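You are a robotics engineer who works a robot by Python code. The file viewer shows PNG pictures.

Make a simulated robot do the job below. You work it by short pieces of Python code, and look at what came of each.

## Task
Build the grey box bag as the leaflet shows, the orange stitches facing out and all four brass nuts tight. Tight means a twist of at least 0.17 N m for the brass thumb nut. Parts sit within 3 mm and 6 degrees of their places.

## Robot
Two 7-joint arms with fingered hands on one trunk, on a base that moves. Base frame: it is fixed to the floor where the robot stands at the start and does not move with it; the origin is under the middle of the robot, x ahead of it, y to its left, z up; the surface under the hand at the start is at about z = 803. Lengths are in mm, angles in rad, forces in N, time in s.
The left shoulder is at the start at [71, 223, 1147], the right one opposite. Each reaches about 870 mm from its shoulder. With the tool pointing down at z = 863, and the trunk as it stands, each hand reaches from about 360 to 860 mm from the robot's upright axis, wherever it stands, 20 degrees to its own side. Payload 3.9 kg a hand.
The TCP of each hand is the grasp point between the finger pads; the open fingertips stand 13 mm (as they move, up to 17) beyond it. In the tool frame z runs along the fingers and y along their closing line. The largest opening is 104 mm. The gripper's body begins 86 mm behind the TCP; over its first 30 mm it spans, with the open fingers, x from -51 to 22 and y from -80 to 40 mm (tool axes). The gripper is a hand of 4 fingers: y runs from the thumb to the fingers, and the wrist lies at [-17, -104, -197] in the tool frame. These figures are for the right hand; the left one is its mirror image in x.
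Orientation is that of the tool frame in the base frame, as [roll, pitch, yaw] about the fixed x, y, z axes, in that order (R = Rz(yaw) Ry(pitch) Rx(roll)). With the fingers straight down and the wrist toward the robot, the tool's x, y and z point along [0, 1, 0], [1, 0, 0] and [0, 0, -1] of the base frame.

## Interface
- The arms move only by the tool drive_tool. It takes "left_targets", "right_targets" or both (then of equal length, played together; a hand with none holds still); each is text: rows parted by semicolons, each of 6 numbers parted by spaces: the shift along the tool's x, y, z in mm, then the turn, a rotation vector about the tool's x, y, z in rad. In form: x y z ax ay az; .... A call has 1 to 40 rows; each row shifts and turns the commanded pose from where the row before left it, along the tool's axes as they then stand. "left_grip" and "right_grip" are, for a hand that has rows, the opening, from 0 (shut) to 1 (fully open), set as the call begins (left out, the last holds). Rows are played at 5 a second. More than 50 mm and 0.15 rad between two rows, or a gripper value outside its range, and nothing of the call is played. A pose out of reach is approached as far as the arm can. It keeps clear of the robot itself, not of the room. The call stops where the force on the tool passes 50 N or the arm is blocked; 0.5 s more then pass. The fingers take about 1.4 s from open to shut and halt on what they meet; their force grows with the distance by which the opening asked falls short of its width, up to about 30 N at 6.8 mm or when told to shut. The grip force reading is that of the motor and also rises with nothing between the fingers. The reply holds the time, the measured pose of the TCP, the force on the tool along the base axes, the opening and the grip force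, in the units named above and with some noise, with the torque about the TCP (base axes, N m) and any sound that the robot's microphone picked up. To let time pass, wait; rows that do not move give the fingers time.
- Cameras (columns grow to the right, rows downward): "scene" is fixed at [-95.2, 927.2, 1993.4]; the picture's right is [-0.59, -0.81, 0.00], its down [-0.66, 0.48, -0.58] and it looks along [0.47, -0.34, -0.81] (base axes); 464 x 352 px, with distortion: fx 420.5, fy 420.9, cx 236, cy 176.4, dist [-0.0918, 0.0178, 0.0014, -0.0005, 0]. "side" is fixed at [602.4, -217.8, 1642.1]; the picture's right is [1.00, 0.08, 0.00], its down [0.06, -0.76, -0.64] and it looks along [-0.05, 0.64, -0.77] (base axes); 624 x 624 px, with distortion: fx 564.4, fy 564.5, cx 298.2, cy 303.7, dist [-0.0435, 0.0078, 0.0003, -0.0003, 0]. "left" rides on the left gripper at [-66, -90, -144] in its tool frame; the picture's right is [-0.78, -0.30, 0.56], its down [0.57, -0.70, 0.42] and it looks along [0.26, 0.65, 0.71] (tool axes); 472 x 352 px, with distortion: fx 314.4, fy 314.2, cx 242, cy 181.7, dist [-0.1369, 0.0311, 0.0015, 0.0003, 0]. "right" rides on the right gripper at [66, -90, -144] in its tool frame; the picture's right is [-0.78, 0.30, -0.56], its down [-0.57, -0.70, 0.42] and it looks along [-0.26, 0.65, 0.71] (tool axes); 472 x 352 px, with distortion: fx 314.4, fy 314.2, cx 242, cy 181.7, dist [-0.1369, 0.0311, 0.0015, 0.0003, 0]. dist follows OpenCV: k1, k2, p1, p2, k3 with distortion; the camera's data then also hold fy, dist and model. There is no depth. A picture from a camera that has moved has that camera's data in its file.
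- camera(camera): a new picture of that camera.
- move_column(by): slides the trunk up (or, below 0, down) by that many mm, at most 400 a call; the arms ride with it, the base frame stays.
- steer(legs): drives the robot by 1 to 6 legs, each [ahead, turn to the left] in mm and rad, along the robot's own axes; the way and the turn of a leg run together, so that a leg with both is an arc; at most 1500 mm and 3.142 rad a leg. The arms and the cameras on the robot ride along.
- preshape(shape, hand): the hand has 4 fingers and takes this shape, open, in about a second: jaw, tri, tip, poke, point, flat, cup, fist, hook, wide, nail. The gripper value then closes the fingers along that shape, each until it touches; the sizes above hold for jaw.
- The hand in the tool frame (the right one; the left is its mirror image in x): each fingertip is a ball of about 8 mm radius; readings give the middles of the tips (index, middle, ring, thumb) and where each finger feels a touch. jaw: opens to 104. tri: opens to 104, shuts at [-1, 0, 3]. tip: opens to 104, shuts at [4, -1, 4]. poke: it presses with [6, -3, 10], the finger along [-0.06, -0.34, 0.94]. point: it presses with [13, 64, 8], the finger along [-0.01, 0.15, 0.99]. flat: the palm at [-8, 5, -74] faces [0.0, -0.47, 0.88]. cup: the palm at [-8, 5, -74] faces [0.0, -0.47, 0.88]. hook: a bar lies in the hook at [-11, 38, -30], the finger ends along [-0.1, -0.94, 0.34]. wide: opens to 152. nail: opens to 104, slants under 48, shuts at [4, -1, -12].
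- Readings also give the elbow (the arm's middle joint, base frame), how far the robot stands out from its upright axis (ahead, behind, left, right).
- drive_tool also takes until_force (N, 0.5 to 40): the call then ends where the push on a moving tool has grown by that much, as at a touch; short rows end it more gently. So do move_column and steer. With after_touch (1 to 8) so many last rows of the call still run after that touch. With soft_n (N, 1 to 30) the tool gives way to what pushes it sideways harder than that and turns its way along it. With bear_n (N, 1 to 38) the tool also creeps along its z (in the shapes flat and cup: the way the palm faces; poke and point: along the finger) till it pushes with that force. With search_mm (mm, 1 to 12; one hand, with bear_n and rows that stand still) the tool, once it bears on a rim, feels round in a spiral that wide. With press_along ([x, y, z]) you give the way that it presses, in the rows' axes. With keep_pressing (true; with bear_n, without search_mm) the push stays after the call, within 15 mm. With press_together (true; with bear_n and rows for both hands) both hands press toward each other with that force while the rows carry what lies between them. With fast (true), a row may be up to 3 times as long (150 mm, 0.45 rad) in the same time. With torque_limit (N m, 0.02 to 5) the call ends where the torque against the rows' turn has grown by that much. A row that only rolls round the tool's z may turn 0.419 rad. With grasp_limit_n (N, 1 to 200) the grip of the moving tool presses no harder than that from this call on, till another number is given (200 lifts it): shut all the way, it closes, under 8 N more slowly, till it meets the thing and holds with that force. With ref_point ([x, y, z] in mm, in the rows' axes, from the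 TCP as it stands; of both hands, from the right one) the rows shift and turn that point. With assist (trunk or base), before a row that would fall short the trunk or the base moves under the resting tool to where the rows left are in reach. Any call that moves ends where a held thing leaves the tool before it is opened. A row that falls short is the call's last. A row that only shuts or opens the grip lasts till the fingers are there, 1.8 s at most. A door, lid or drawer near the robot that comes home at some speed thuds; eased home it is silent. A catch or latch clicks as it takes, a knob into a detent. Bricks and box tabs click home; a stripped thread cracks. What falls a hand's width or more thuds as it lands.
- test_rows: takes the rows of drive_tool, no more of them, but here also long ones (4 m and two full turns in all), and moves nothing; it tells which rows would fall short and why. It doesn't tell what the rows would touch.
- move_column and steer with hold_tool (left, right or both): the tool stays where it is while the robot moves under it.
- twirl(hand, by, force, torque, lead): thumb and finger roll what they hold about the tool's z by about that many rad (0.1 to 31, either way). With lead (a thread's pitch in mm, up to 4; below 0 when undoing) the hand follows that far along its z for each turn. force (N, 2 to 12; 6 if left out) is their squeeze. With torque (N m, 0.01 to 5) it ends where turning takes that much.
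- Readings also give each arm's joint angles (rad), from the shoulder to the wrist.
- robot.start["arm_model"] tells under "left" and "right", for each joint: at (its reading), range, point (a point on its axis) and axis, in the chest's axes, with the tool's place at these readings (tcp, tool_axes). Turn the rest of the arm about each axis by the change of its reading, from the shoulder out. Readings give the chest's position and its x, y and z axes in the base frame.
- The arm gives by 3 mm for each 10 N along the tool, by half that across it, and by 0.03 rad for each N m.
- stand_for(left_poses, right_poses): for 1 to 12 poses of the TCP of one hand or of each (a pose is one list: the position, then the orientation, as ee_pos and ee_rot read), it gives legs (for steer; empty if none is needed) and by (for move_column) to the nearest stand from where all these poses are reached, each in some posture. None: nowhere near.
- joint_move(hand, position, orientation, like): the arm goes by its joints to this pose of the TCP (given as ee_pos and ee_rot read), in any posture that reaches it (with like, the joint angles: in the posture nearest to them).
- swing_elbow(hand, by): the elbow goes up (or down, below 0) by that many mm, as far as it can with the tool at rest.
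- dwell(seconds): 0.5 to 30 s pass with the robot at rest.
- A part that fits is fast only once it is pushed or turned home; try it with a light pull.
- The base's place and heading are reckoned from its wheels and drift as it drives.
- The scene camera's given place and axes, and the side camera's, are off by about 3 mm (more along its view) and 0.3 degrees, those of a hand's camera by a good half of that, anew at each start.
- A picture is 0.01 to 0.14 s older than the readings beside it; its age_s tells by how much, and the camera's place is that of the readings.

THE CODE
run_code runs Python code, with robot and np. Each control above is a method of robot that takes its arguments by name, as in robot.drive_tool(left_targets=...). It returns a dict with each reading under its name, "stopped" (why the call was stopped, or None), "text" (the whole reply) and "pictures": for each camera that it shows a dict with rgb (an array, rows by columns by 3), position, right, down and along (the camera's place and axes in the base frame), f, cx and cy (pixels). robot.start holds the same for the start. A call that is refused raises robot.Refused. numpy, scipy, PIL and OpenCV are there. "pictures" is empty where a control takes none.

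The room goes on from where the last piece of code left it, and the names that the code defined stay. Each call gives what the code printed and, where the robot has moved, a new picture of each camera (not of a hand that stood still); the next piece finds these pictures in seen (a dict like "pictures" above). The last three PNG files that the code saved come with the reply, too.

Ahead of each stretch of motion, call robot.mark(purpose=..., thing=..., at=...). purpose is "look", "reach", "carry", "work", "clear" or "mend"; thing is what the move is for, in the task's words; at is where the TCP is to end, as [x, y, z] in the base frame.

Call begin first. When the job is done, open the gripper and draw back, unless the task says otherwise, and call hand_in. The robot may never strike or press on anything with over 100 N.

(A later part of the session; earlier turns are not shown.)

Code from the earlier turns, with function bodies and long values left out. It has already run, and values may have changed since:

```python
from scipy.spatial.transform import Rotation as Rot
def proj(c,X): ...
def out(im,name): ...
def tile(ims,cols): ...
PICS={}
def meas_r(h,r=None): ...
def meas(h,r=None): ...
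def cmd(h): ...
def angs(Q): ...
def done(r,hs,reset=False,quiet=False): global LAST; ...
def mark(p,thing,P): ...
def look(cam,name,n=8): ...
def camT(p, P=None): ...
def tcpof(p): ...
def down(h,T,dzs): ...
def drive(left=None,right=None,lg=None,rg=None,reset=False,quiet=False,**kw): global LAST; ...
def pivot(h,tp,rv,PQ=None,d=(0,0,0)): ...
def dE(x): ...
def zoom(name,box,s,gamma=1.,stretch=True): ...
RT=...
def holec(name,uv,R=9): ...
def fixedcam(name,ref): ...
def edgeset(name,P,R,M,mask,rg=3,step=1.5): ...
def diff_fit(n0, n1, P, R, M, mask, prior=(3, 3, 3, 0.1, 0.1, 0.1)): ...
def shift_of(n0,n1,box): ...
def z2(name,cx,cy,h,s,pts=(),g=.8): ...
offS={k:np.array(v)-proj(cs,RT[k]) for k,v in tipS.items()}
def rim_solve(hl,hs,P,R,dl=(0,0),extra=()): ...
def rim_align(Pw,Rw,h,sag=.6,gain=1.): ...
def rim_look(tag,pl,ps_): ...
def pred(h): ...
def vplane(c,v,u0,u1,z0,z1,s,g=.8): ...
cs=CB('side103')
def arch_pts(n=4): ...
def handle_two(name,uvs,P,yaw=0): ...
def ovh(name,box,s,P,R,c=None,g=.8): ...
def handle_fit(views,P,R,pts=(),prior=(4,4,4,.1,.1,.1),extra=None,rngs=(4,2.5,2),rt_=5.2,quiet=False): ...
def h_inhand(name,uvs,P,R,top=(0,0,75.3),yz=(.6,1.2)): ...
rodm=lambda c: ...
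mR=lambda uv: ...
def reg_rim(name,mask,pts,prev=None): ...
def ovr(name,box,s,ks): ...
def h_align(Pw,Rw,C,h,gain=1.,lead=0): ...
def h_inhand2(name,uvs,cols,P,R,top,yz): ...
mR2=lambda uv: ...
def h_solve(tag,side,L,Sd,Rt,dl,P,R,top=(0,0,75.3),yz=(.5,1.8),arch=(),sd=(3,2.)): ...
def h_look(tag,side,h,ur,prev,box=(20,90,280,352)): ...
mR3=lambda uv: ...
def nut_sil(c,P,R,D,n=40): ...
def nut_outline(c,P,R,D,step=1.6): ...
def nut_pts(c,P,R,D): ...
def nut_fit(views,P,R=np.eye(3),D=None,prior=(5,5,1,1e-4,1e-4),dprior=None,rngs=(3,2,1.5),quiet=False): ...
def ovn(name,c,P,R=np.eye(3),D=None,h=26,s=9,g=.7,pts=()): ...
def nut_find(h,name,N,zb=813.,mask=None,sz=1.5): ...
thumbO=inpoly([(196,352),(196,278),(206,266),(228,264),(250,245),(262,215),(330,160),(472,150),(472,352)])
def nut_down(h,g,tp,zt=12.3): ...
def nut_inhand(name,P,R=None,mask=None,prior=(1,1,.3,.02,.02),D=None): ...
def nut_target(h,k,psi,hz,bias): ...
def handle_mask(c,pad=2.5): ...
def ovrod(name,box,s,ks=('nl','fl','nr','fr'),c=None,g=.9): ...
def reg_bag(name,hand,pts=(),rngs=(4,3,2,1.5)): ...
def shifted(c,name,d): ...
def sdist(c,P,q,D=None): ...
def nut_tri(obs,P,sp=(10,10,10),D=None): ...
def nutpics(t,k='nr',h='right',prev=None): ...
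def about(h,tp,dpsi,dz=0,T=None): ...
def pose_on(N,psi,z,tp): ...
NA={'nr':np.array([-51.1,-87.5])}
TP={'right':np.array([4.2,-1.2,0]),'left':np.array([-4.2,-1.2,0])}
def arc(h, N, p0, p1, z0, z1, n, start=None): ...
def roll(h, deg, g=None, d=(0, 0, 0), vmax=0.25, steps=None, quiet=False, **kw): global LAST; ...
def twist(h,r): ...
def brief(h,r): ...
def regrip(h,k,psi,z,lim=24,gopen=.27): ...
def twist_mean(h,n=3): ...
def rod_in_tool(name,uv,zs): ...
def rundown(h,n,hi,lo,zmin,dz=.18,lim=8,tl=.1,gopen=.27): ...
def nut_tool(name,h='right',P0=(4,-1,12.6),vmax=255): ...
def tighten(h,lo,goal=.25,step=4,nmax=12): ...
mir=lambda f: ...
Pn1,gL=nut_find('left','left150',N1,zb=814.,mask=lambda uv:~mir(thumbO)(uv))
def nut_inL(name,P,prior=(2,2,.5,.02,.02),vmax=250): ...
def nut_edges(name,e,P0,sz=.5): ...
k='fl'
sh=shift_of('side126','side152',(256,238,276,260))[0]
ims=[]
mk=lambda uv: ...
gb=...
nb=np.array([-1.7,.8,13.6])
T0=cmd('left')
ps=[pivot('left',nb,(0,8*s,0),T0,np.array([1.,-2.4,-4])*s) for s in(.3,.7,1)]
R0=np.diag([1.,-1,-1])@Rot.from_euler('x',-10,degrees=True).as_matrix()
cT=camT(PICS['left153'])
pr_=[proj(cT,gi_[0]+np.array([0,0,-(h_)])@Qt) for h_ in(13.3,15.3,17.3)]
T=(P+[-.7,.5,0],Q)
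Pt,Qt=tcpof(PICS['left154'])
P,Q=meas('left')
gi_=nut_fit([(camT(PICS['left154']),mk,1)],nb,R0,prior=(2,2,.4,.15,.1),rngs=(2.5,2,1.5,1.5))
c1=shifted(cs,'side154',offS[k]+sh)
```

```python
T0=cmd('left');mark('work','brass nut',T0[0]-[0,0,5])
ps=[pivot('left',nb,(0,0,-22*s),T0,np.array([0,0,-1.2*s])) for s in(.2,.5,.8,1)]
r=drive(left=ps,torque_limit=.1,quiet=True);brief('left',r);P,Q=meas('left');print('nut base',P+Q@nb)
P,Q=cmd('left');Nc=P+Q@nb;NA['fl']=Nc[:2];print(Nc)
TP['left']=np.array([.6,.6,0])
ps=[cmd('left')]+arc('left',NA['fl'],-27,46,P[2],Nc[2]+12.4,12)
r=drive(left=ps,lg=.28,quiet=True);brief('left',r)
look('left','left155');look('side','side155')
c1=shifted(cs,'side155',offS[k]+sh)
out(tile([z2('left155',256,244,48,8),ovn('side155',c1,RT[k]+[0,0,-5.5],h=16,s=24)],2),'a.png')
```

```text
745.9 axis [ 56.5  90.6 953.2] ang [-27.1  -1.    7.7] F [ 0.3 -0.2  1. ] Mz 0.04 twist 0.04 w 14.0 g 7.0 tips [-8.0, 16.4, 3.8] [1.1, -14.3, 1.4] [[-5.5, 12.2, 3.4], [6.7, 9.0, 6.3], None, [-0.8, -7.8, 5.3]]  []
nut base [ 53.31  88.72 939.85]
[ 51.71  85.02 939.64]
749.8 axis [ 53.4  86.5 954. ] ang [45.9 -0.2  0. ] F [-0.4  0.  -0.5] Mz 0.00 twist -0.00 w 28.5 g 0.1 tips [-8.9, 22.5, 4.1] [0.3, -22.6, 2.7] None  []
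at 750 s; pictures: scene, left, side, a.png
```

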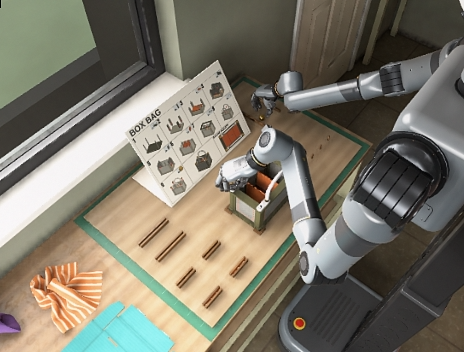

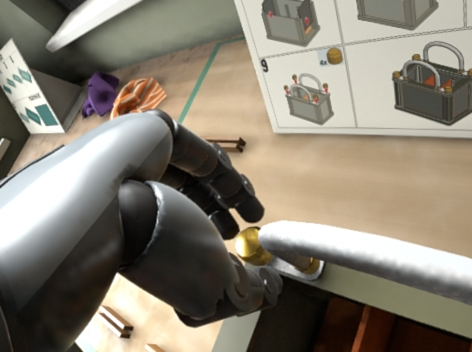

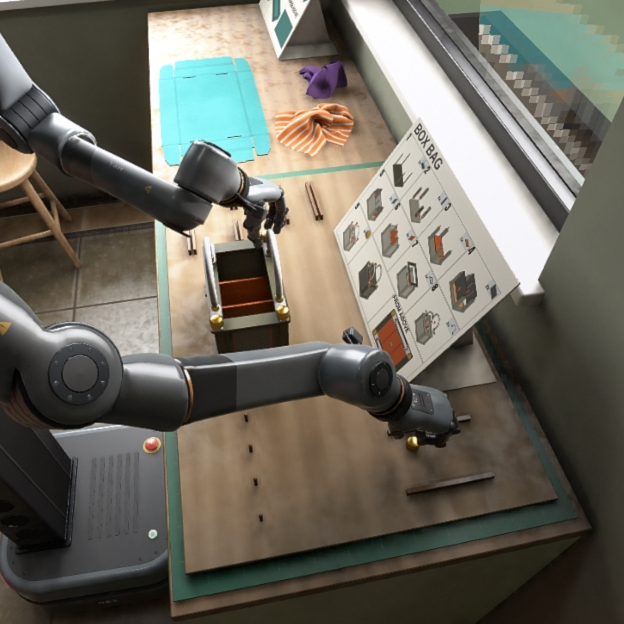

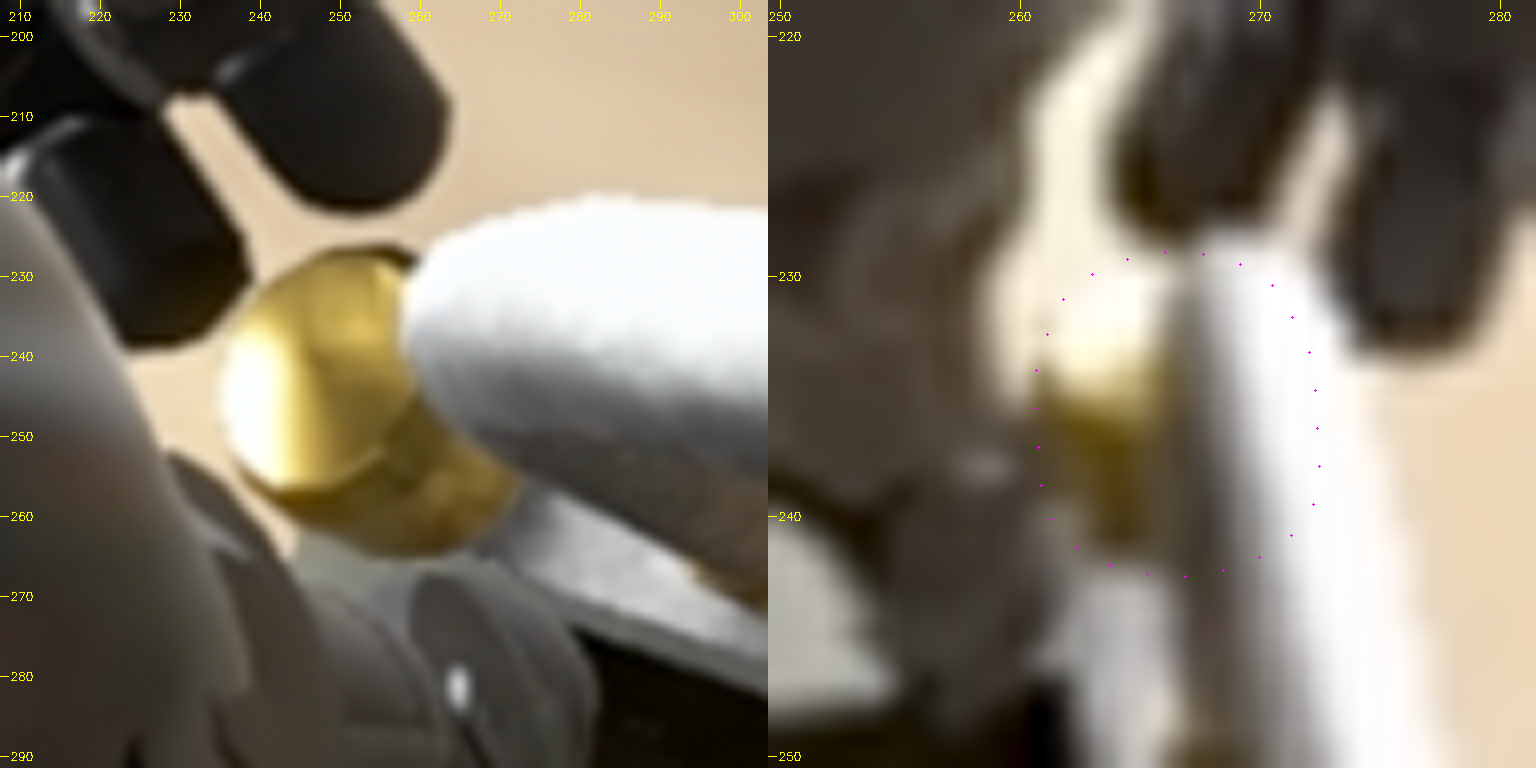

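```python
g=nut_fit([(camT(PICS['left155']),lambda uv:(uv[:,0]<256)|(uv[:,1]>257),1)],np.array([0,1.,14.]),np.diag([1.,-1,-1]),prior=(2,2,.4,1e-3,1e-3),rngs=(3,2,1.5))
def rundown2(h,n,hi,lo,zt,zmin,lim=8,tl=.085,gopen=.27,dz=.16):
    Fm=np.zeros(3);ez=0
    for i in range(n):
        psi=angs(cmd(h)[1])[0];psi=lo+((psi-lo+180)%360-180)
        if psi<hi-20:
            d=np.clip(.1*Fm,-.35,.35)@meas_r(h)[1];d[2]=np.clip(.35*ez,-.5,.5)
            r=roll(h,-(hi-psi),g=gopen,d=d,vmax=.3,quiet=True);psi=hi
            if r['stopped']:brief(h,r);return 'back stop',zt
        z0=meas(h)[0][2]
        r=roll(h,psi-lo,g=0,d=(0,0,dz if zt>zmin else 0),grasp_limit_n=lim,torque_limit=tl)
        ez=(z0+meas(h)[0][2])/2-zt;zt=max(zmin,zt-dz)
        Fm=np.array(r[h+'_contact_force'])*[1,1,0]
        if r['stopped'] or twist(h,r)>.08:return 'torque',zt
        if np.linalg.norm(r[h+'_contact_force'])>6.5:return 'force',zt
    return 'more',zt
res,zt=rundown2('left',7,46,-26,952.4,949.3);print(res,zt)
look('left','left156');look('side','side156')
c1=shifted(cs,'side156',offS[k]+sh)
out(tile([z2('left156',256,244,48,8),ovn('side156',c1,RT[k]+[0,0,-5.5],h=16,s=24)],2),'a.png')
```

```text
nut [-1.04  1.1  14.06] tilt [ 0. -0.] D [10.45 10.    9.1  14.7 ] med [np.float64(0.5)] sd [0.28 0.28 0.39 0.06 0.06]
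752.6 axis [ 53.8  89.1 954.2] ang [-26.3   0.   -0.4] F [-0.4  1.3  3.6] Mz 0.01 twist 0.01 w 15.0 g 8.1 tips [-8.0, 17.0, 3.2] [0.3, -14.4, 4.0] [[-4.4, 11.4, 5.0], [6.4, 10.6, 5.7], None, [1.7, -8.7, 5.1]]  []
757.8 axis [ 53.3  88.7 951.6] ang [-26.1  -0.1  -0.1] F [ 2.   2.1 -0.2] Mz 0.02 twist 0.02 w 14.7 g 7.6 tips [-7.8, 16.3, 4.6] [0.9, -15.2, 2.0] [[-5.3, 11.0, 2.8], [7.4, 10.7, 2.9], None, [1.0, -9.1, 2.9]]  []
763.0 axis [ 55.1  88.3 951.9] ang [-25.8   0.   -0.5] F [-0.3 -0.8 -0.2] Mz 0.01 twist 0.01 w 15.3 g 5.5 tips [-7.5, 15.4, 3.7] [-0.7, -16.8, 2.6] [[-4.3, 11.7, 4.2], [7.6, 9.0, 3.1], None, [-0.4, -10.3, 3.1]]  []
768.1 axis [ 54.   87.9 950.9] ang [-25.7   0.3  -0.3] F [0.7 1.  0.1] Mz 0.00 twist -0.00 w 14.2 g 8.0 tips [-8.5, 14.5, 3.7] [-1.2, -16.5, 3.3] [[-5.7, 11.5, 1.6], [7.7, 9.2, 4.3], None, [0.1, -10.2, 3.5]]  []
773.3 axis [ 54.2  86.9 950.6] ang [-26.    0.2  -0.3] F [0.6 1.1 0.8] Mz 0.02 twist 0.02 w 14.2 g 5.5 tips [-8.5, 14.0, 4.2] [-0.6, -16.6, 2.3] [[-4.7, 9.8, 2.1], [7.7, 8.8, 2.2], None, [-0.2, -9.6, 3.0]]  []
778.8 axis [ 54.   88.3 951.6] ang [-25.9  -0.2  -0.3] F [1.2 0.4 2.4] Mz 0.01 twist 0.01 w 13.8 g 7.7 tips [-8.4, 15.2, 4.1] [-0.5, -15.3, 3.9] [[-5.0, 10.3, 4.2], [6.7, 8.8, 4.6], None, [0.6, -10.0, 3.8]]  []
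784.0 axis [ 53.4  87.3 950.7] ang [-25.9  -0.3  -0.1] F [-0.6 -1.1  0.7] Mz -0.02 twist -0.02 w 14.4 g 8.3 tips [-7.7, 13.9, 4.2] [0.2, -15.7, 3.5] [[-5.3, 10.1, 4.1], [6.8, 10.3, 3.8], None, [1.0, -9.7, 4.5]]  []
more 951.2800000000002
at 784 s; pictures: scene, left, side, a.png
```

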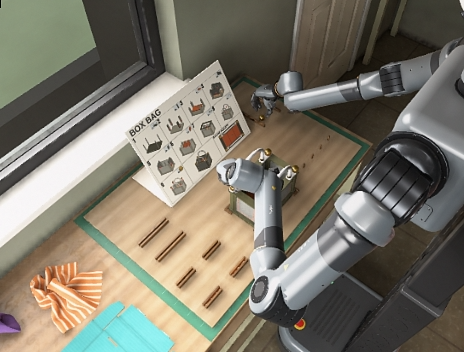

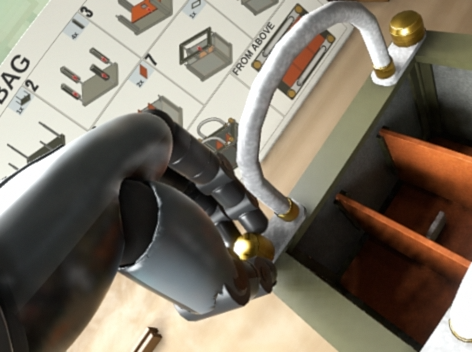

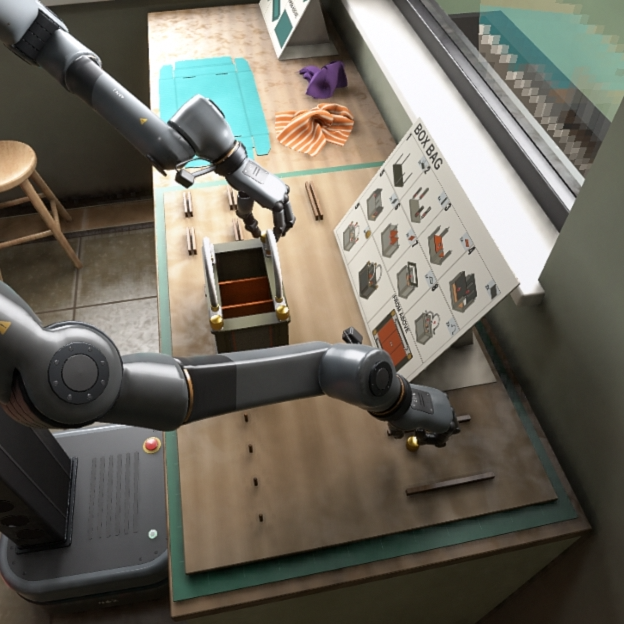

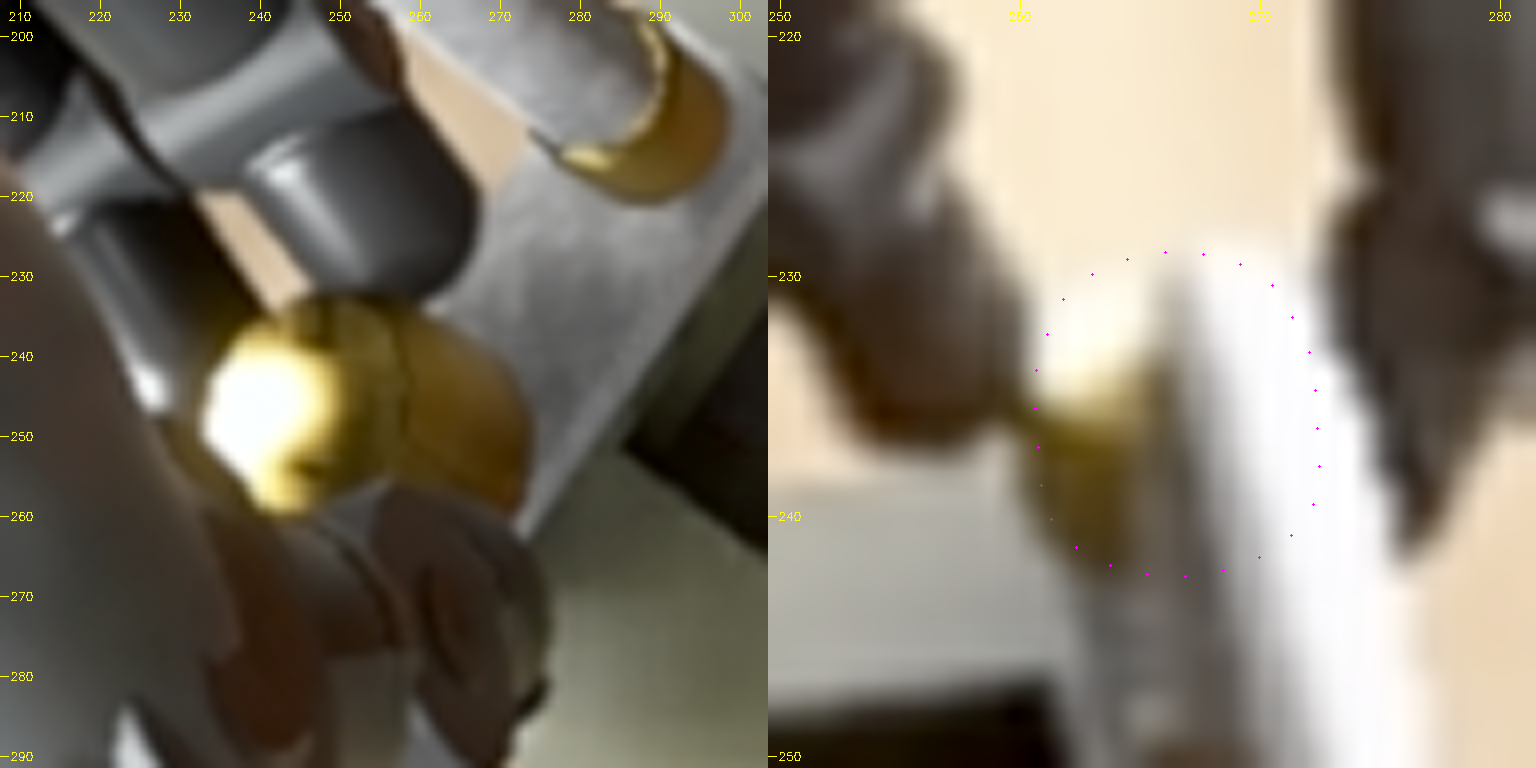

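```python
res,zt=rundown2('left',21,46,-26,zt,949.3);print(res,zt)
look('left','left157');look('side','side157')
c1=shifted(cs,'side157',offS[k]+sh)
out(tile([z2('left157',256,244,48,8),ovn('side157',c1,RT[k]+[0,0,-9.8],h=16,s=24)],2),'a.png')
```

```text
789.0 axis [ 54.4  89.2 951. ] ang [-25.9   0.   -0.5] F [0.1 0.5 0.2] Mz 0.00 twist -0.00 w 15.7 g 8.0 tips [-7.3, 14.4, 3.8] [-0.4, -15.8, 3.3] [[-5.1, 10.8, 3.4], [8.5, 9.4, 4.2], None, [0.0, -10.5, 3.6]]  []
794.2 axis [ 55.7  89.4 950.2] ang [-26.1  -0.2  -0. ] F [ 0.6  0.3 -0.2] Mz -0.01 twist -0.01 w 16.8 g 6.2 tips [-7.9, 15.5, 4.1] [0.4, -15.8, 1.9] [[-5.6, 11.2, 2.8], [7.3, 9.8, 2.4], None, [0.7, -9.8, 3.7]]  []
799.9 axis [ 54.2  88.9 950.6] ang [-25.7  -0.1  -0.1] F [1.2 0.3 0.9] Mz 0.02 twist 0.02 w 15.0 g 8.4 tips [-8.3, 14.9, 4.5] [0.0, -17.3, 2.4] [[-6.0, 10.4, 3.7], [6.9, 8.1, 3.0], None, [-0.4, -11.5, 2.9]]  []
805.1 axis [ 55.6  86.3 949.6] ang [-25.9   0.1  -0.3] F [-0.8 -0.4 -0.6] Mz 0.02 twist 0.02 w 14.1 g 8.2 tips [-7.6, 14.4, 4.0] [0.2, -16.5, 3.1] [[-5.2, 9.5, 3.9], [6.5, 7.9, 3.2], None, [0.3, -11.4, 2.8]]  []
810.3 axis [ 54.9  87.7 951. ] ang [-25.9   0.   -0.3] F [-0.3 -0.3 -0.5] Mz 0.01 twist 0.01 w 16.0 g 5.7 tips [-8.0, 16.3, 2.9] [-1.7, -16.0, 2.9] [[-5.2, 10.8, 4.5], [7.5, 10.0, 4.7], None, [-1.8, -8.5, 4.7]]  []
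815.7 axis [ 54.8  88.9 950. ] ang [-25.7  -0.1  -0. ] F [-0.9  0.7 -0.2] Mz 0.05 twist 0.05 w 16.1 g 5.4 tips [-7.9, 15.6, 3.7] [-0.4, -15.6, 2.6] [[-5.1, 11.0, 4.1], [7.1, 9.7, 3.7], None, [-1.6, -9.4, 4.6]]  []
820.9 axis [ 54.4  88.6 949.6] ang [-26.1  -0.1  -0.1] F [ 1.4  1.2 -0.5] Mz -0.03 twist -0.03 w 13.4 g 5.9 tips [-7.7, 15.9, 3.7] [0.4, -15.7, 3.0] [[-5.2, 11.5, 2.9], [6.6, 9.7, 2.8], None, [0.3, -9.5, 2.6]]  []
826.3 axis [ 55.4  87.5 950. ] ang [-25.9  -0.3  -0.2] F [ 1.2  0.8 -0.8] Mz -0.01 twist -0.01 w 16.0 g 8.0 tips [-8.1, 15.3, 3.4] [0.2, -15.4, 2.4] [[-5.4, 11.0, 3.9], [6.3, 9.1, 3.7], None, [0.0, -10.2, 4.3]]  []
831.5 axis [ 55.1  88.4 949.9] ang [-26.1  -0.3  -0.4] F [ 1.7 -1.6  0.4] Mz 0.01 twist 0.01 w 14.5 g 5.6 tips [-7.2, 14.9, 3.5] [-0.5, -16.3, 3.3] [[-5.1, 10.0, 5.0], [8.6, 9.5, 5.3], None, [-0.4, -9.6, 5.1]]  []
836.7 axis [ 54.6  88.1 952.3] ang [-25.8   0.1  -0.3] F [0.4 0.6 0.8] Mz -0.01 twist -0.01 w 13.9 g 8.4 tips [-8.2, 14.8, 4.0] [0.5, -15.1, 2.0] [[-4.6, 10.5, 4.4], [8.3, 8.8, 4.3], None, [-0.3, -9.7, 4.2]]  []
841.8 axis [ 54.2  87.4 949.7] ang [-26.1   0.   -0.4] F [-0.4 -1.5 -0.2] Mz -0.01 twist -0.01 w 14.7 g 7.9 tips [-8.4, 14.9, 4.6] [-0.9, -16.1, 2.7] [[-4.5, 10.1, 3.3], [8.4, 10.1, 4.2], None, [-0.8, -10.1, 4.3]]  []
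847.4 axis [ 54.4  88.4 948.9] ang [-25.9   0.   -0.3] F [ 0.1  0.8 -0.2] Mz 0.04 twist 0.04 w 14.1 g 7.6 tips [-8.2, 13.9, 4.2] [-0.7, -15.7, 2.8] [[-4.3, 9.5, 4.1], [7.6, 9.3, 3.9], None, [-0.1, -9.9, 2.8]]  []
852.6 axis [ 55.1  87.8 948.9] ang [-26.2   0.   -0.3] F [-0.1  0.4  0.4] Mz 0.02 twist 0.02 w 14.4 g 7.8 tips [-7.3, 14.1, 3.7] [-0.1, -17.3, 2.5] [[-6.3, 9.0, 4.3], [6.7, 9.2, 2.8], None, [0.8, -11.2, 3.8]]  []
858.1 axis [ 54.8  87.8 947.1] ang [-26.    0.1   0.2] F [-0.7 -1.8 -0.3] Mz 0.01 twist 0.01 w 13.7 g 8.0 tips [-6.9, 13.9, 4.4] [-0.9, -16.4, 2.7] [[-4.3, 9.8, 2.9], [7.3, 9.9, 3.2], None, [0.3, -10.9, 3.4]]  []
863.7 axis [ 54.   88.9 948.7] ang [-26.    0.3  -0.1] F [ 1.2 -0.6  0.8] Mz 0.04 twist 0.04 w 14.9 g 5.8 tips [-8.2, 15.6, 4.8] [0.1, -16.3, 2.2] [[-5.3, 11.4, 4.1], [6.8, 9.8, 4.8], None, [0.1, -10.1, 4.5]]  []
869.1 axis [ 55.1  87.8 951.6] ang [-26.1  -0.1  -0.4] F [1.5 0.7 3.5] Mz 0.09 twist 0.09 w 13.1 g 5.2 tips [-8.1, 14.0, 3.6] [0.6, -15.2, 1.2] [[-5.3, 8.8, 6.9], [6.9, 8.7, 7.2], None, [-0.1, -10.2, 5.6]]  []
torque 949.3
at 869 s; pictures: scene, side, a.png
```

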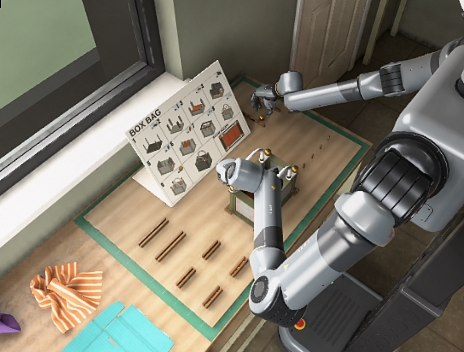

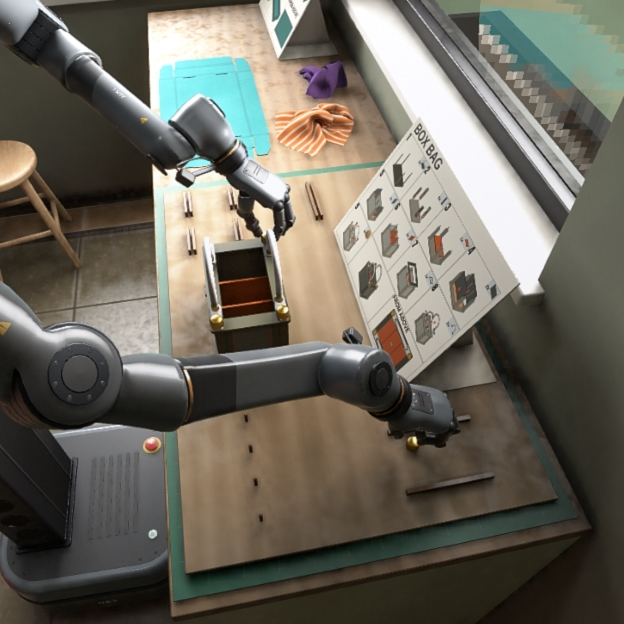

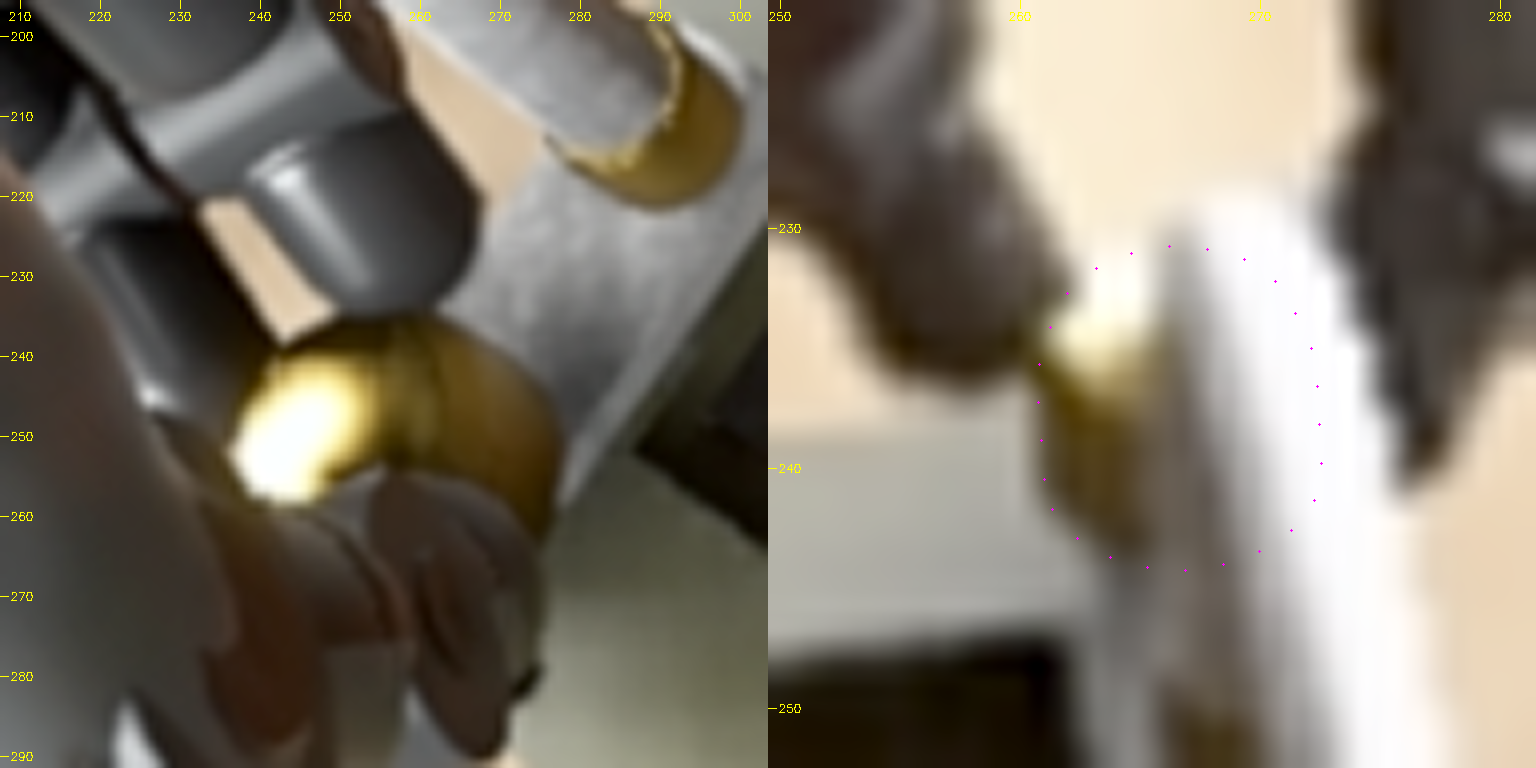

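```python
print(cmd('left')[0])
r=roll('left',-62,g=.27,d=(0,0,1.3),vmax=.3)
look('left','left158')
g=nut_fit([(camT(PICS['left158']),lambda uv:(uv[:,0]<262)&(uv[:,1]<262),1)],np.array([.5,1.,meas('left')[0][2]-935.7]),np.diag([1.,-1,-1]),prior=(2,2,.4,1e-3,1e-3),rngs=(4,3,2,1.5))
out(ovn('left158',camT(PICS['left158']),*g[:2],h=48,s=8),'a.png')
```

```text
[ 51.76  85.19 949.52]
872.0 axis [ 52.7  89.3 947.8] ang [36.  -0.5 -0. ] F [ 0.1 -0.1  0.3] Mz -0.04 twist -0.04 w 29.5 g 0.1 tips [-8.9, 22.2, 3.7] [0.3, -23.5, 3.2] None  []
nut [ 0.94 -0.22 12.1 ] tilt [-0.  0.] D [10.45 10.    9.1  14.7 ] med [np.float64(0.48)] sd [0.32 0.39 0.39 0.06 0.06]
at 872 s; pictures: scene, left, side, a.png
```

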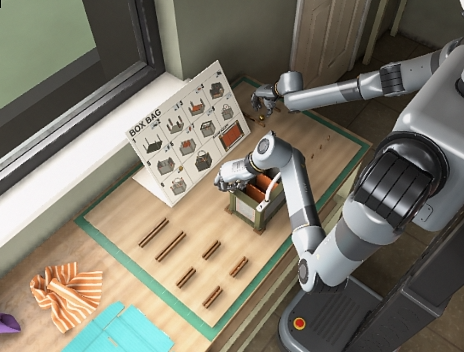

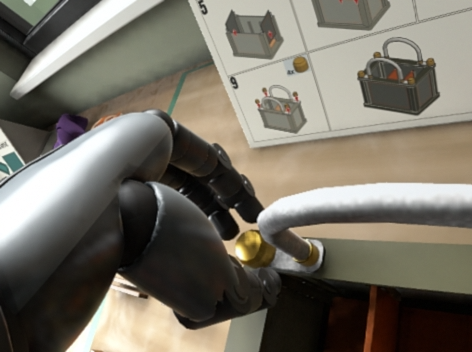

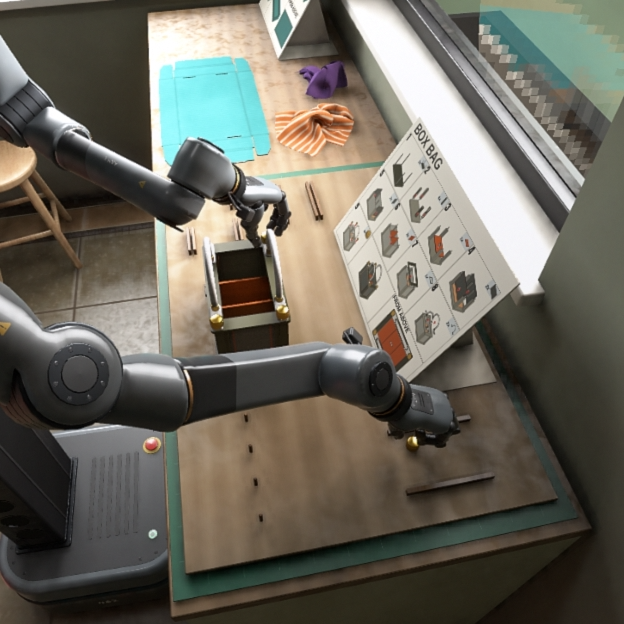

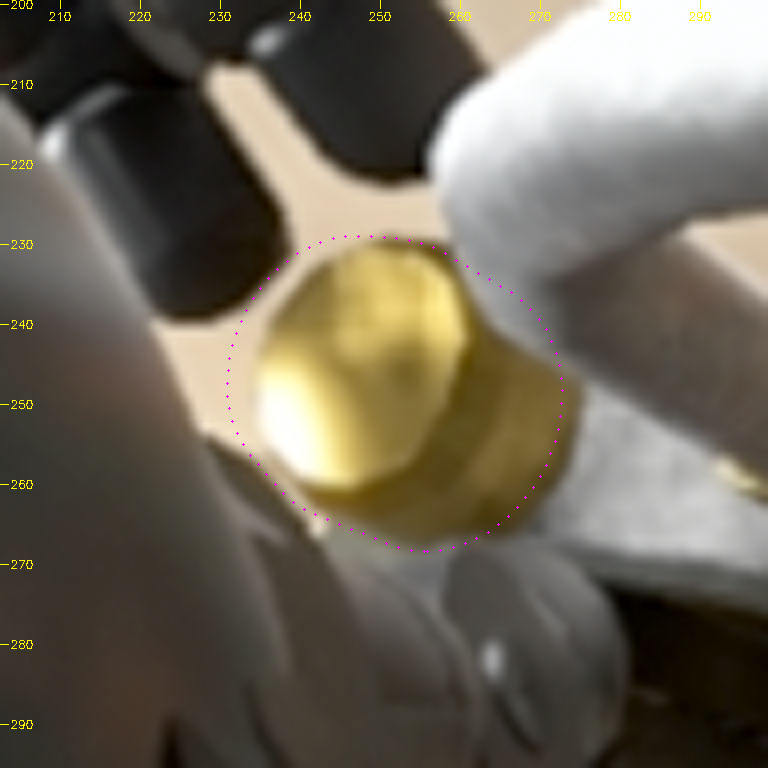

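```python
r=robot.drive_tool(left_targets='0 0 0 0 0 0',left_grip=0.,grasp_limit_n=25);done(r,['left'],quiet=True);brief('left',r)
print(tighten('left',-13,goal=.255,step=6,nmax=9));twist_mean('left',2)
```

```text
873.1 axis [ 55.2  88.9 948. ] ang [36.  -0.4 -0.3] F [ 0.9 -0.2  0.2] Mz -0.03 twist -0.03 w 16.1 g 17.4 tips [-7.9, 15.2, 4.5] [0.5, -17.8, 3.2] [[-4.9, 9.9, 3.1], [7.2, 8.5, 2.7], None, [0.3, -11.3, 2.6]]  []
873.8 axis [ 54.2  89.5 948.2] ang [30.3 -0.3 -0.1] F [-0.9  0.1  1.9] Mz 0.07 twist 0.07 w 12.9 g 25.2 tips [-7.5, 14.0, 3.9] [-1.3, -16.4, 1.8] [[-6.3, 10.0, 3.8], [8.2, 8.3, 2.5], None, [-0.5, -10.0, 2.7]]  []
874.5 axis [ 54.4  89.2 948.6] ang [24.5 -0.1  0. ] F [0.7 1.4 0.2] Mz 0.07 twist 0.07 w 12.0 g 25.1 tips [-8.2, 14.9, 3.6] [-0.8, -14.7, 2.3] [[-6.3, 9.5, 3.8], [8.1, 8.5, 2.3], None, [-0.1, -10.2, 2.8]]  []
875.2 axis [ 54.6  89.  948.5] ang [18.4 -0.1 -0. ] F [ 0.4  1.5 -1. ] Mz 0.11 twist 0.11 w 12.0 g 25.0 tips [-8.2, 14.9, 3.6] [-0.8, -14.7, 2.3] [[-5.7, 9.4, 4.5], [8.1, 8.5, 2.8], None, [-0.1, -10.5, 3.4]]  []
875.8 axis [ 54.3  89.2 948.4] ang [12.1 -0.1 -0.1] F [2.5 0.5 1.1] Mz 0.11 twist 0.11 w 12.0 g 25.1 tips [-8.2, 14.9, 3.6] [-0.8, -14.7, 2.3] [[-5.8, 10.5, 4.5], [8.1, 8.1, 3.2], None, [0.3, -10.1, 3.5]]  []
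876.3 axis [ 54.4  89.1 948.5] ang [ 6.3 -0.1  0.1] F [1.3 0.8 1. ] Mz 0.12 twist 0.12 w 12.0 g 25.2 tips [-8.2, 14.9, 3.6] [-0.8, -14.7, 2.3] [[-6.3, 10.9, 3.1], [7.9, 7.6, 3.5], None, [-0.3, -9.7, 2.6]]  []
877.0 axis [ 54.3  88.9 948.5] ang [ 0.1 -0.4 -0.1] F [1.6 2.5 0.6] Mz 0.12 twist 0.12 w 11.9 g 24.8 tips [-8.2, 14.9, 3.6] [-0.8, -14.7, 2.3] [[-4.4, 10.3, 3.8], [7.6, 9.1, 3.8], None, [0.2, -9.4, 3.0]]  []
877.6 axis [ 54.2  89.  948.5] ang [-5.5 -0.4 -0.1] F [2.  0.6 1.6] Mz 0.11 twist 0.11 w 11.9 g 25.1 tips [-8.2, 14.9, 3.6] [-0.8, -14.7, 2.3] [[-5.0, 10.5, 4.1], [7.6, 9.1, 4.0], None, [-0.5, -9.3, 4.0]]  []
878.1 axis [ 54.4  88.9 948.5] ang [-11.7  -0.3  -0.1] F [1.2 2.1 1.8] Mz 0.17 twist 0.17 w 11.5 g 25.1 tips [-8.2, 14.9, 3.6] [-0.8, -14.7, 2.3] [[-5.3, 11.0, 4.1], [8.0, 9.1, 4.0], None, [0.0, -9.1, 2.3]]  []
range
twist [0.19 0.14] mean 0.165 F [1.43, 3.14, 0.68]
at 879 s; pictures: scene, left, side
```

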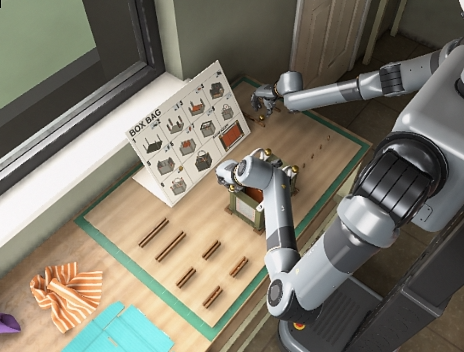

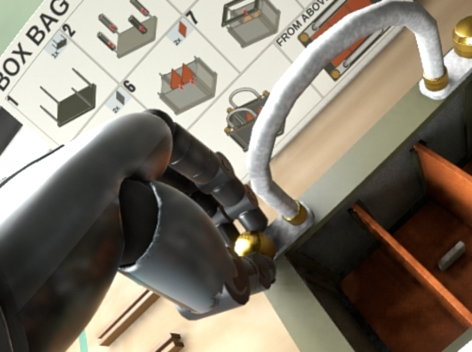

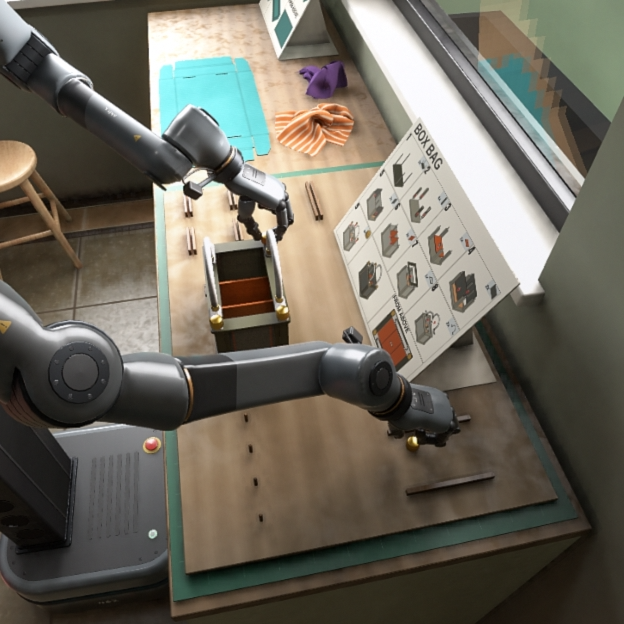

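```python
r=roll('left',-47,g=.27,vmax=.3)
r=robot.drive_tool(left_targets='0 0 0 0 0 0',left_grip=0.,grasp_limit_n=25);done(r,['left'],quiet=True);brief('left',r)
r=roll('left',21,steps=np.radians([5,8,8]))
print(tighten('left',-13,goal=.265,step=6,nmax=5));twist_mean('left',2)
```

```text
881.4 axis [ 54.5  87.9 948.3] ang [35.2 -0.3  0. ] F [-0.5  0.4 -0.2] Mz 0.01 twist 0.01 w 29.8 g 0.0 tips [-9.4, 22.1, 3.6] [-0.5, -22.5, 3.0] None  []
882.9 axis [ 54.4  87.5 948.4] ang [34.9 -0.3  0.3] F [-0.9 -1.2  1. ] Mz -0.04 twist -0.04 w 14.6 g 24.9 tips [-7.4, 14.3, 2.8] [0.1, -13.6, 2.1] [[-5.1, 12.2, 3.1], [8.0, 9.6, 3.1], None, [-0.6, -8.9, 4.4]]  []
884.0 axis [ 54.1  90.4 948.3] ang [14.3 -0.1 -0.1] F [-3.3  2.   2.8] Mz 0.18 twist 0.18 w 14.1 g 25.0 tips [-8.6, 16.6, 4.1] [-4.0, -14.3, 1.7] [[-5.5, 11.0, 3.6], [6.5, 8.0, 5.3], None, [-2.6, -8.2, 4.5]]  []
884.6 axis [ 54.1  90.5 948.4] ang [ 8.2  0.1 -0.2] F [-1.4  1.2  2.6] Mz 0.21 twist 0.21 w 13.9 g 24.8 tips [-8.6, 16.6, 4.1] [-4.0, -14.3, 1.7] [[-6.1, 12.4, 3.0], [7.2, 9.0, 5.4], None, [-2.8, -9.0, 4.3]]  []
885.3 axis [ 55.4  90.6 953.7] ang [ 2.1  0.1 -0.5] F [ 0.6  5.3 10.7] Mz 0.03 twist 0.03 w 10.3 g 24.7 tips [-7.3, 12.5, 3.0] [5.3, -4.7, -1.2] [[-5.4, 9.3, 5.4], [7.1, 4.8, 7.6], None, [4.1, -5.1, 6.9]]  []
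force
twist [0.03 0.09] mean 0.058 F [-0.1, 5.84, 11.7]
at 886 s; pictures: scene, left, side
```

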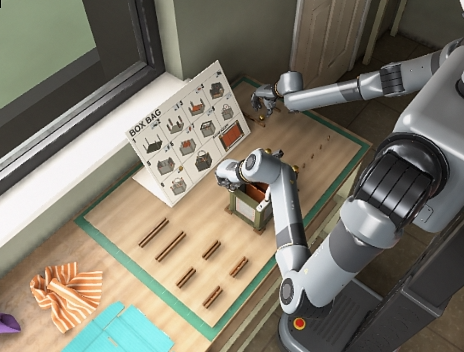

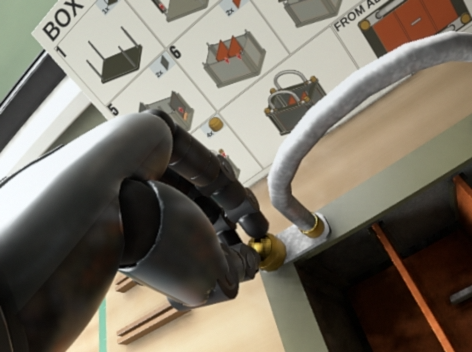

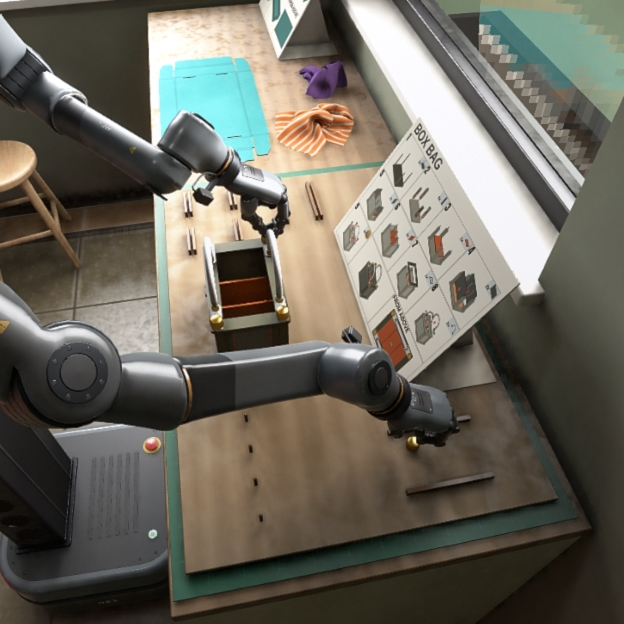

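```python
mark('mend','brass nut',cmd('left')[0]-[0,0,2.2])
r=roll('left',-28,g=.27,d=(0,0,2.2),vmax=.2)
look('left','left159');look('side','side159')
out(tile([z2('left158',256,244,48,8),z2('left159',256,244,48,8)],2),'a.png');print(cmd('left')[0])
out(tile([zoom('side150',(195,220,305,345),6,.7),zoom('side159',(195,220,305,345),6,.7)],2),'b.png')
```

```text
889.6 axis [ 54.4  88.7 945.9] ang [30.1 -0.3  0.1] F [-0.9  0.6  0.5] Mz 0.03 twist 0.03 w 29.2 g 0.1 tips [-8.5, 21.7, 4.2] [-0.1, -22.4, 2.7] None  []
[ 52.34  84.65 946.02]
at 890 s; pictures: scene, left, side, a.png, b.png
```

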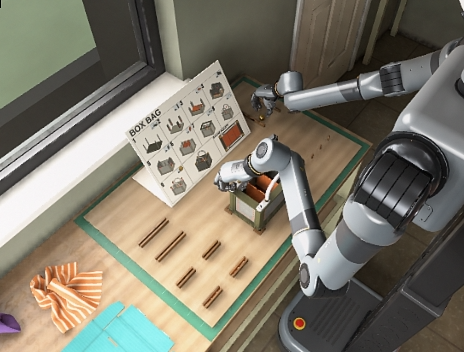

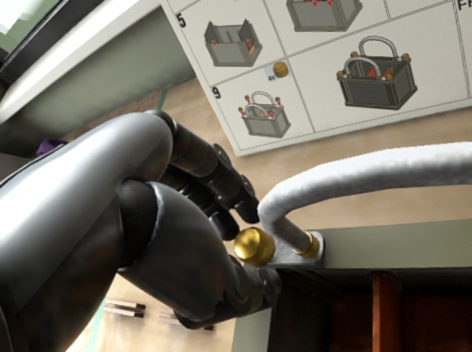

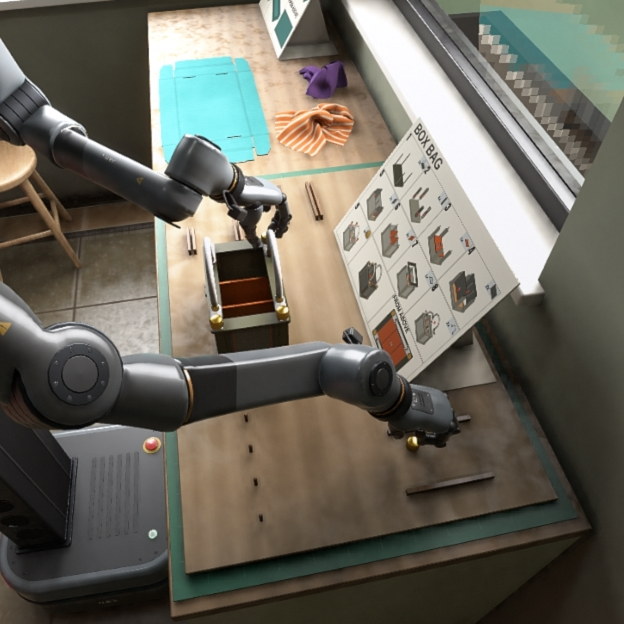

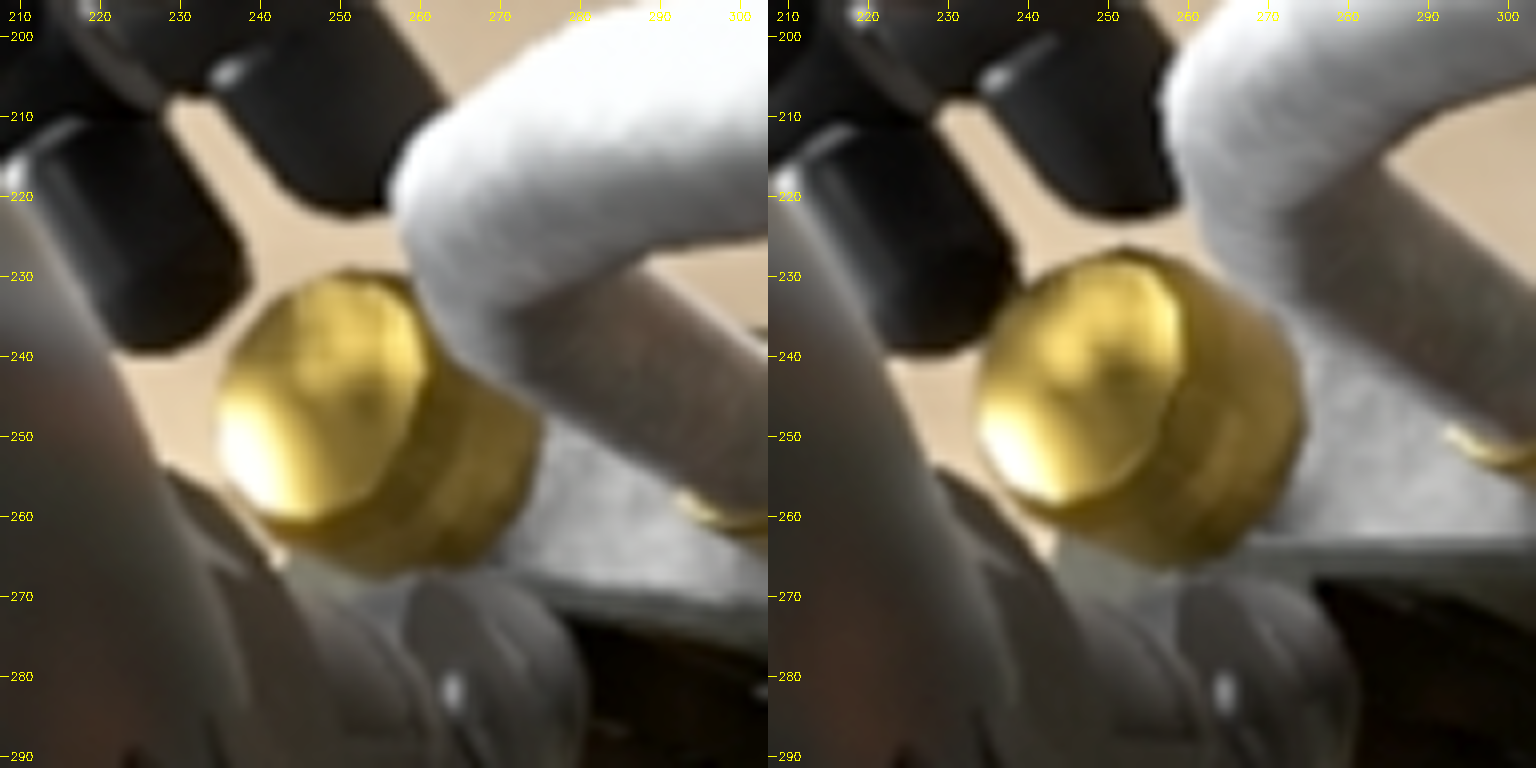

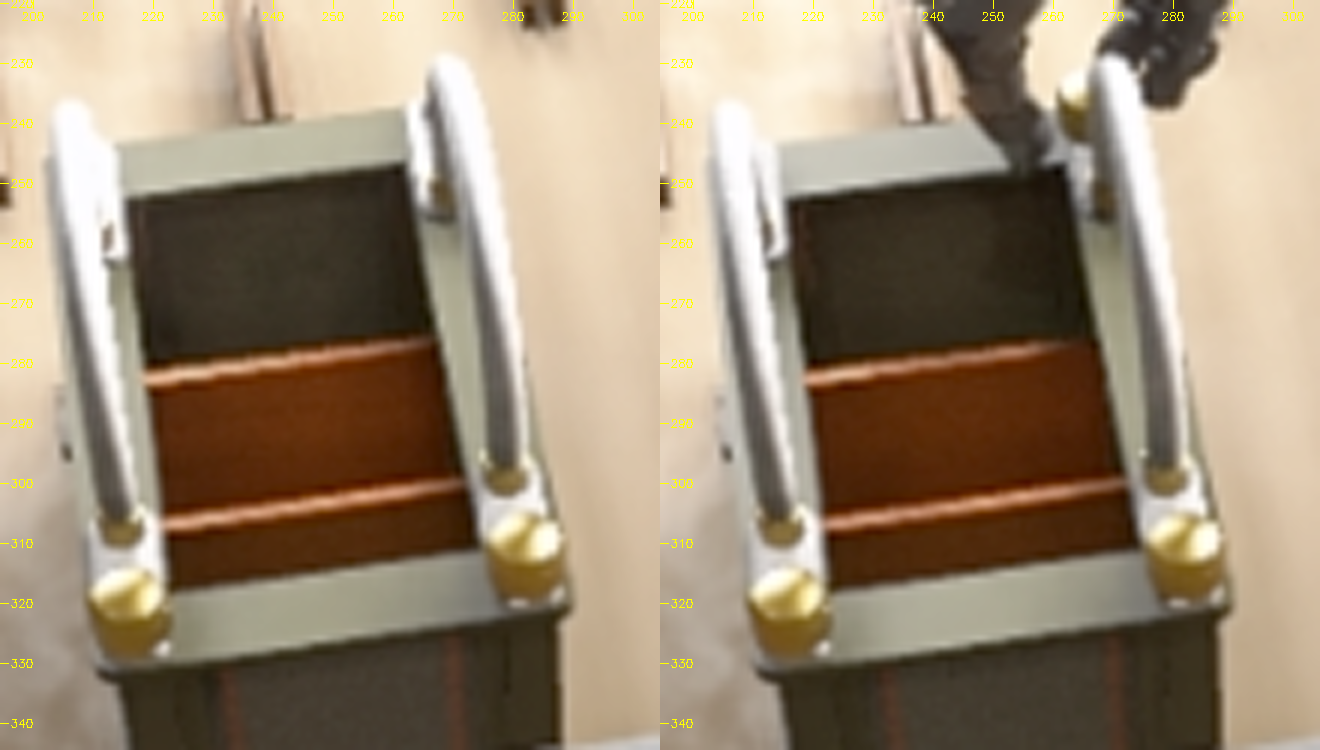

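```python
mark('work','brass nut',cmd('left')[0])
r=robot.drive_tool(left_targets='0 0 0 0 0 0',left_grip=0.,grasp_limit_n=25);done(r,['left'],quiet=True);brief('left',r)
r=roll('left',13,steps=np.radians([6,7]))
print(tighten('left',-13,goal=.265,step=5,nmax=6));twist_mean('left',2)
```

```text
891.1 axis [ 55.   90.3 944.6] ang [29.9 -0.2 -0.2] F [ 1.1  1.9 -1.3] Mz 0.02 twist 0.02 w 13.5 g 24.1 tips [-7.9, 15.0, 3.1] [0.8, -15.0, 1.5] [[-6.5, 9.3, 4.2], [6.4, 8.4, 10.0], None, [-1.3, -9.7, 0.4]]  []
891.9 axis [ 53.8  92.1 944.6] ang [17.5  0.1 -0.5] F [-0.7  5.1 -0.8] Mz 0.19 twist 0.19 w 11.7 g 24.9 tips [-7.8, 16.2, 4.6] [-2.7, -14.8, 3.0] [[-7.2, 10.4, 3.7], [7.7, 4.7, 9.9], None, [-2.0, -9.6, 1.6]]  []
892.4 axis [ 53.5  92.5 944.5] ang [12.7  0.1 -0.1] F [-0.   5.2  0.7] Mz 0.17 twist 0.17 w 11.7 g 25.2 tips [-7.8, 16.2, 4.6] [-2.9, -14.8, 2.2] [[-6.3, 11.3, 4.2], [6.9, 6.4, 10.5], None, [-2.2, -8.5, 1.6]]  []
893.0 axis [ 53.2  91.5 944.2] ang [ 7.5  0.4 -0.1] F [-3.3  8.9 -0.3] Mz 0.18 twist 0.17 w 11.6 g 24.8 tips [-7.7, 16.4, 3.9] [-2.9, -14.8, 2.2] [[-6.3, 12.7, 3.8], [7.1, 5.1, 9.9], None, [-1.5, -8.9, 1.8]]  []
force
twist [ 0.01 -0.03] mean -0.010 F [-2.13, 7.82, 0.04]
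at 894 s; pictures: scene, left, side
```

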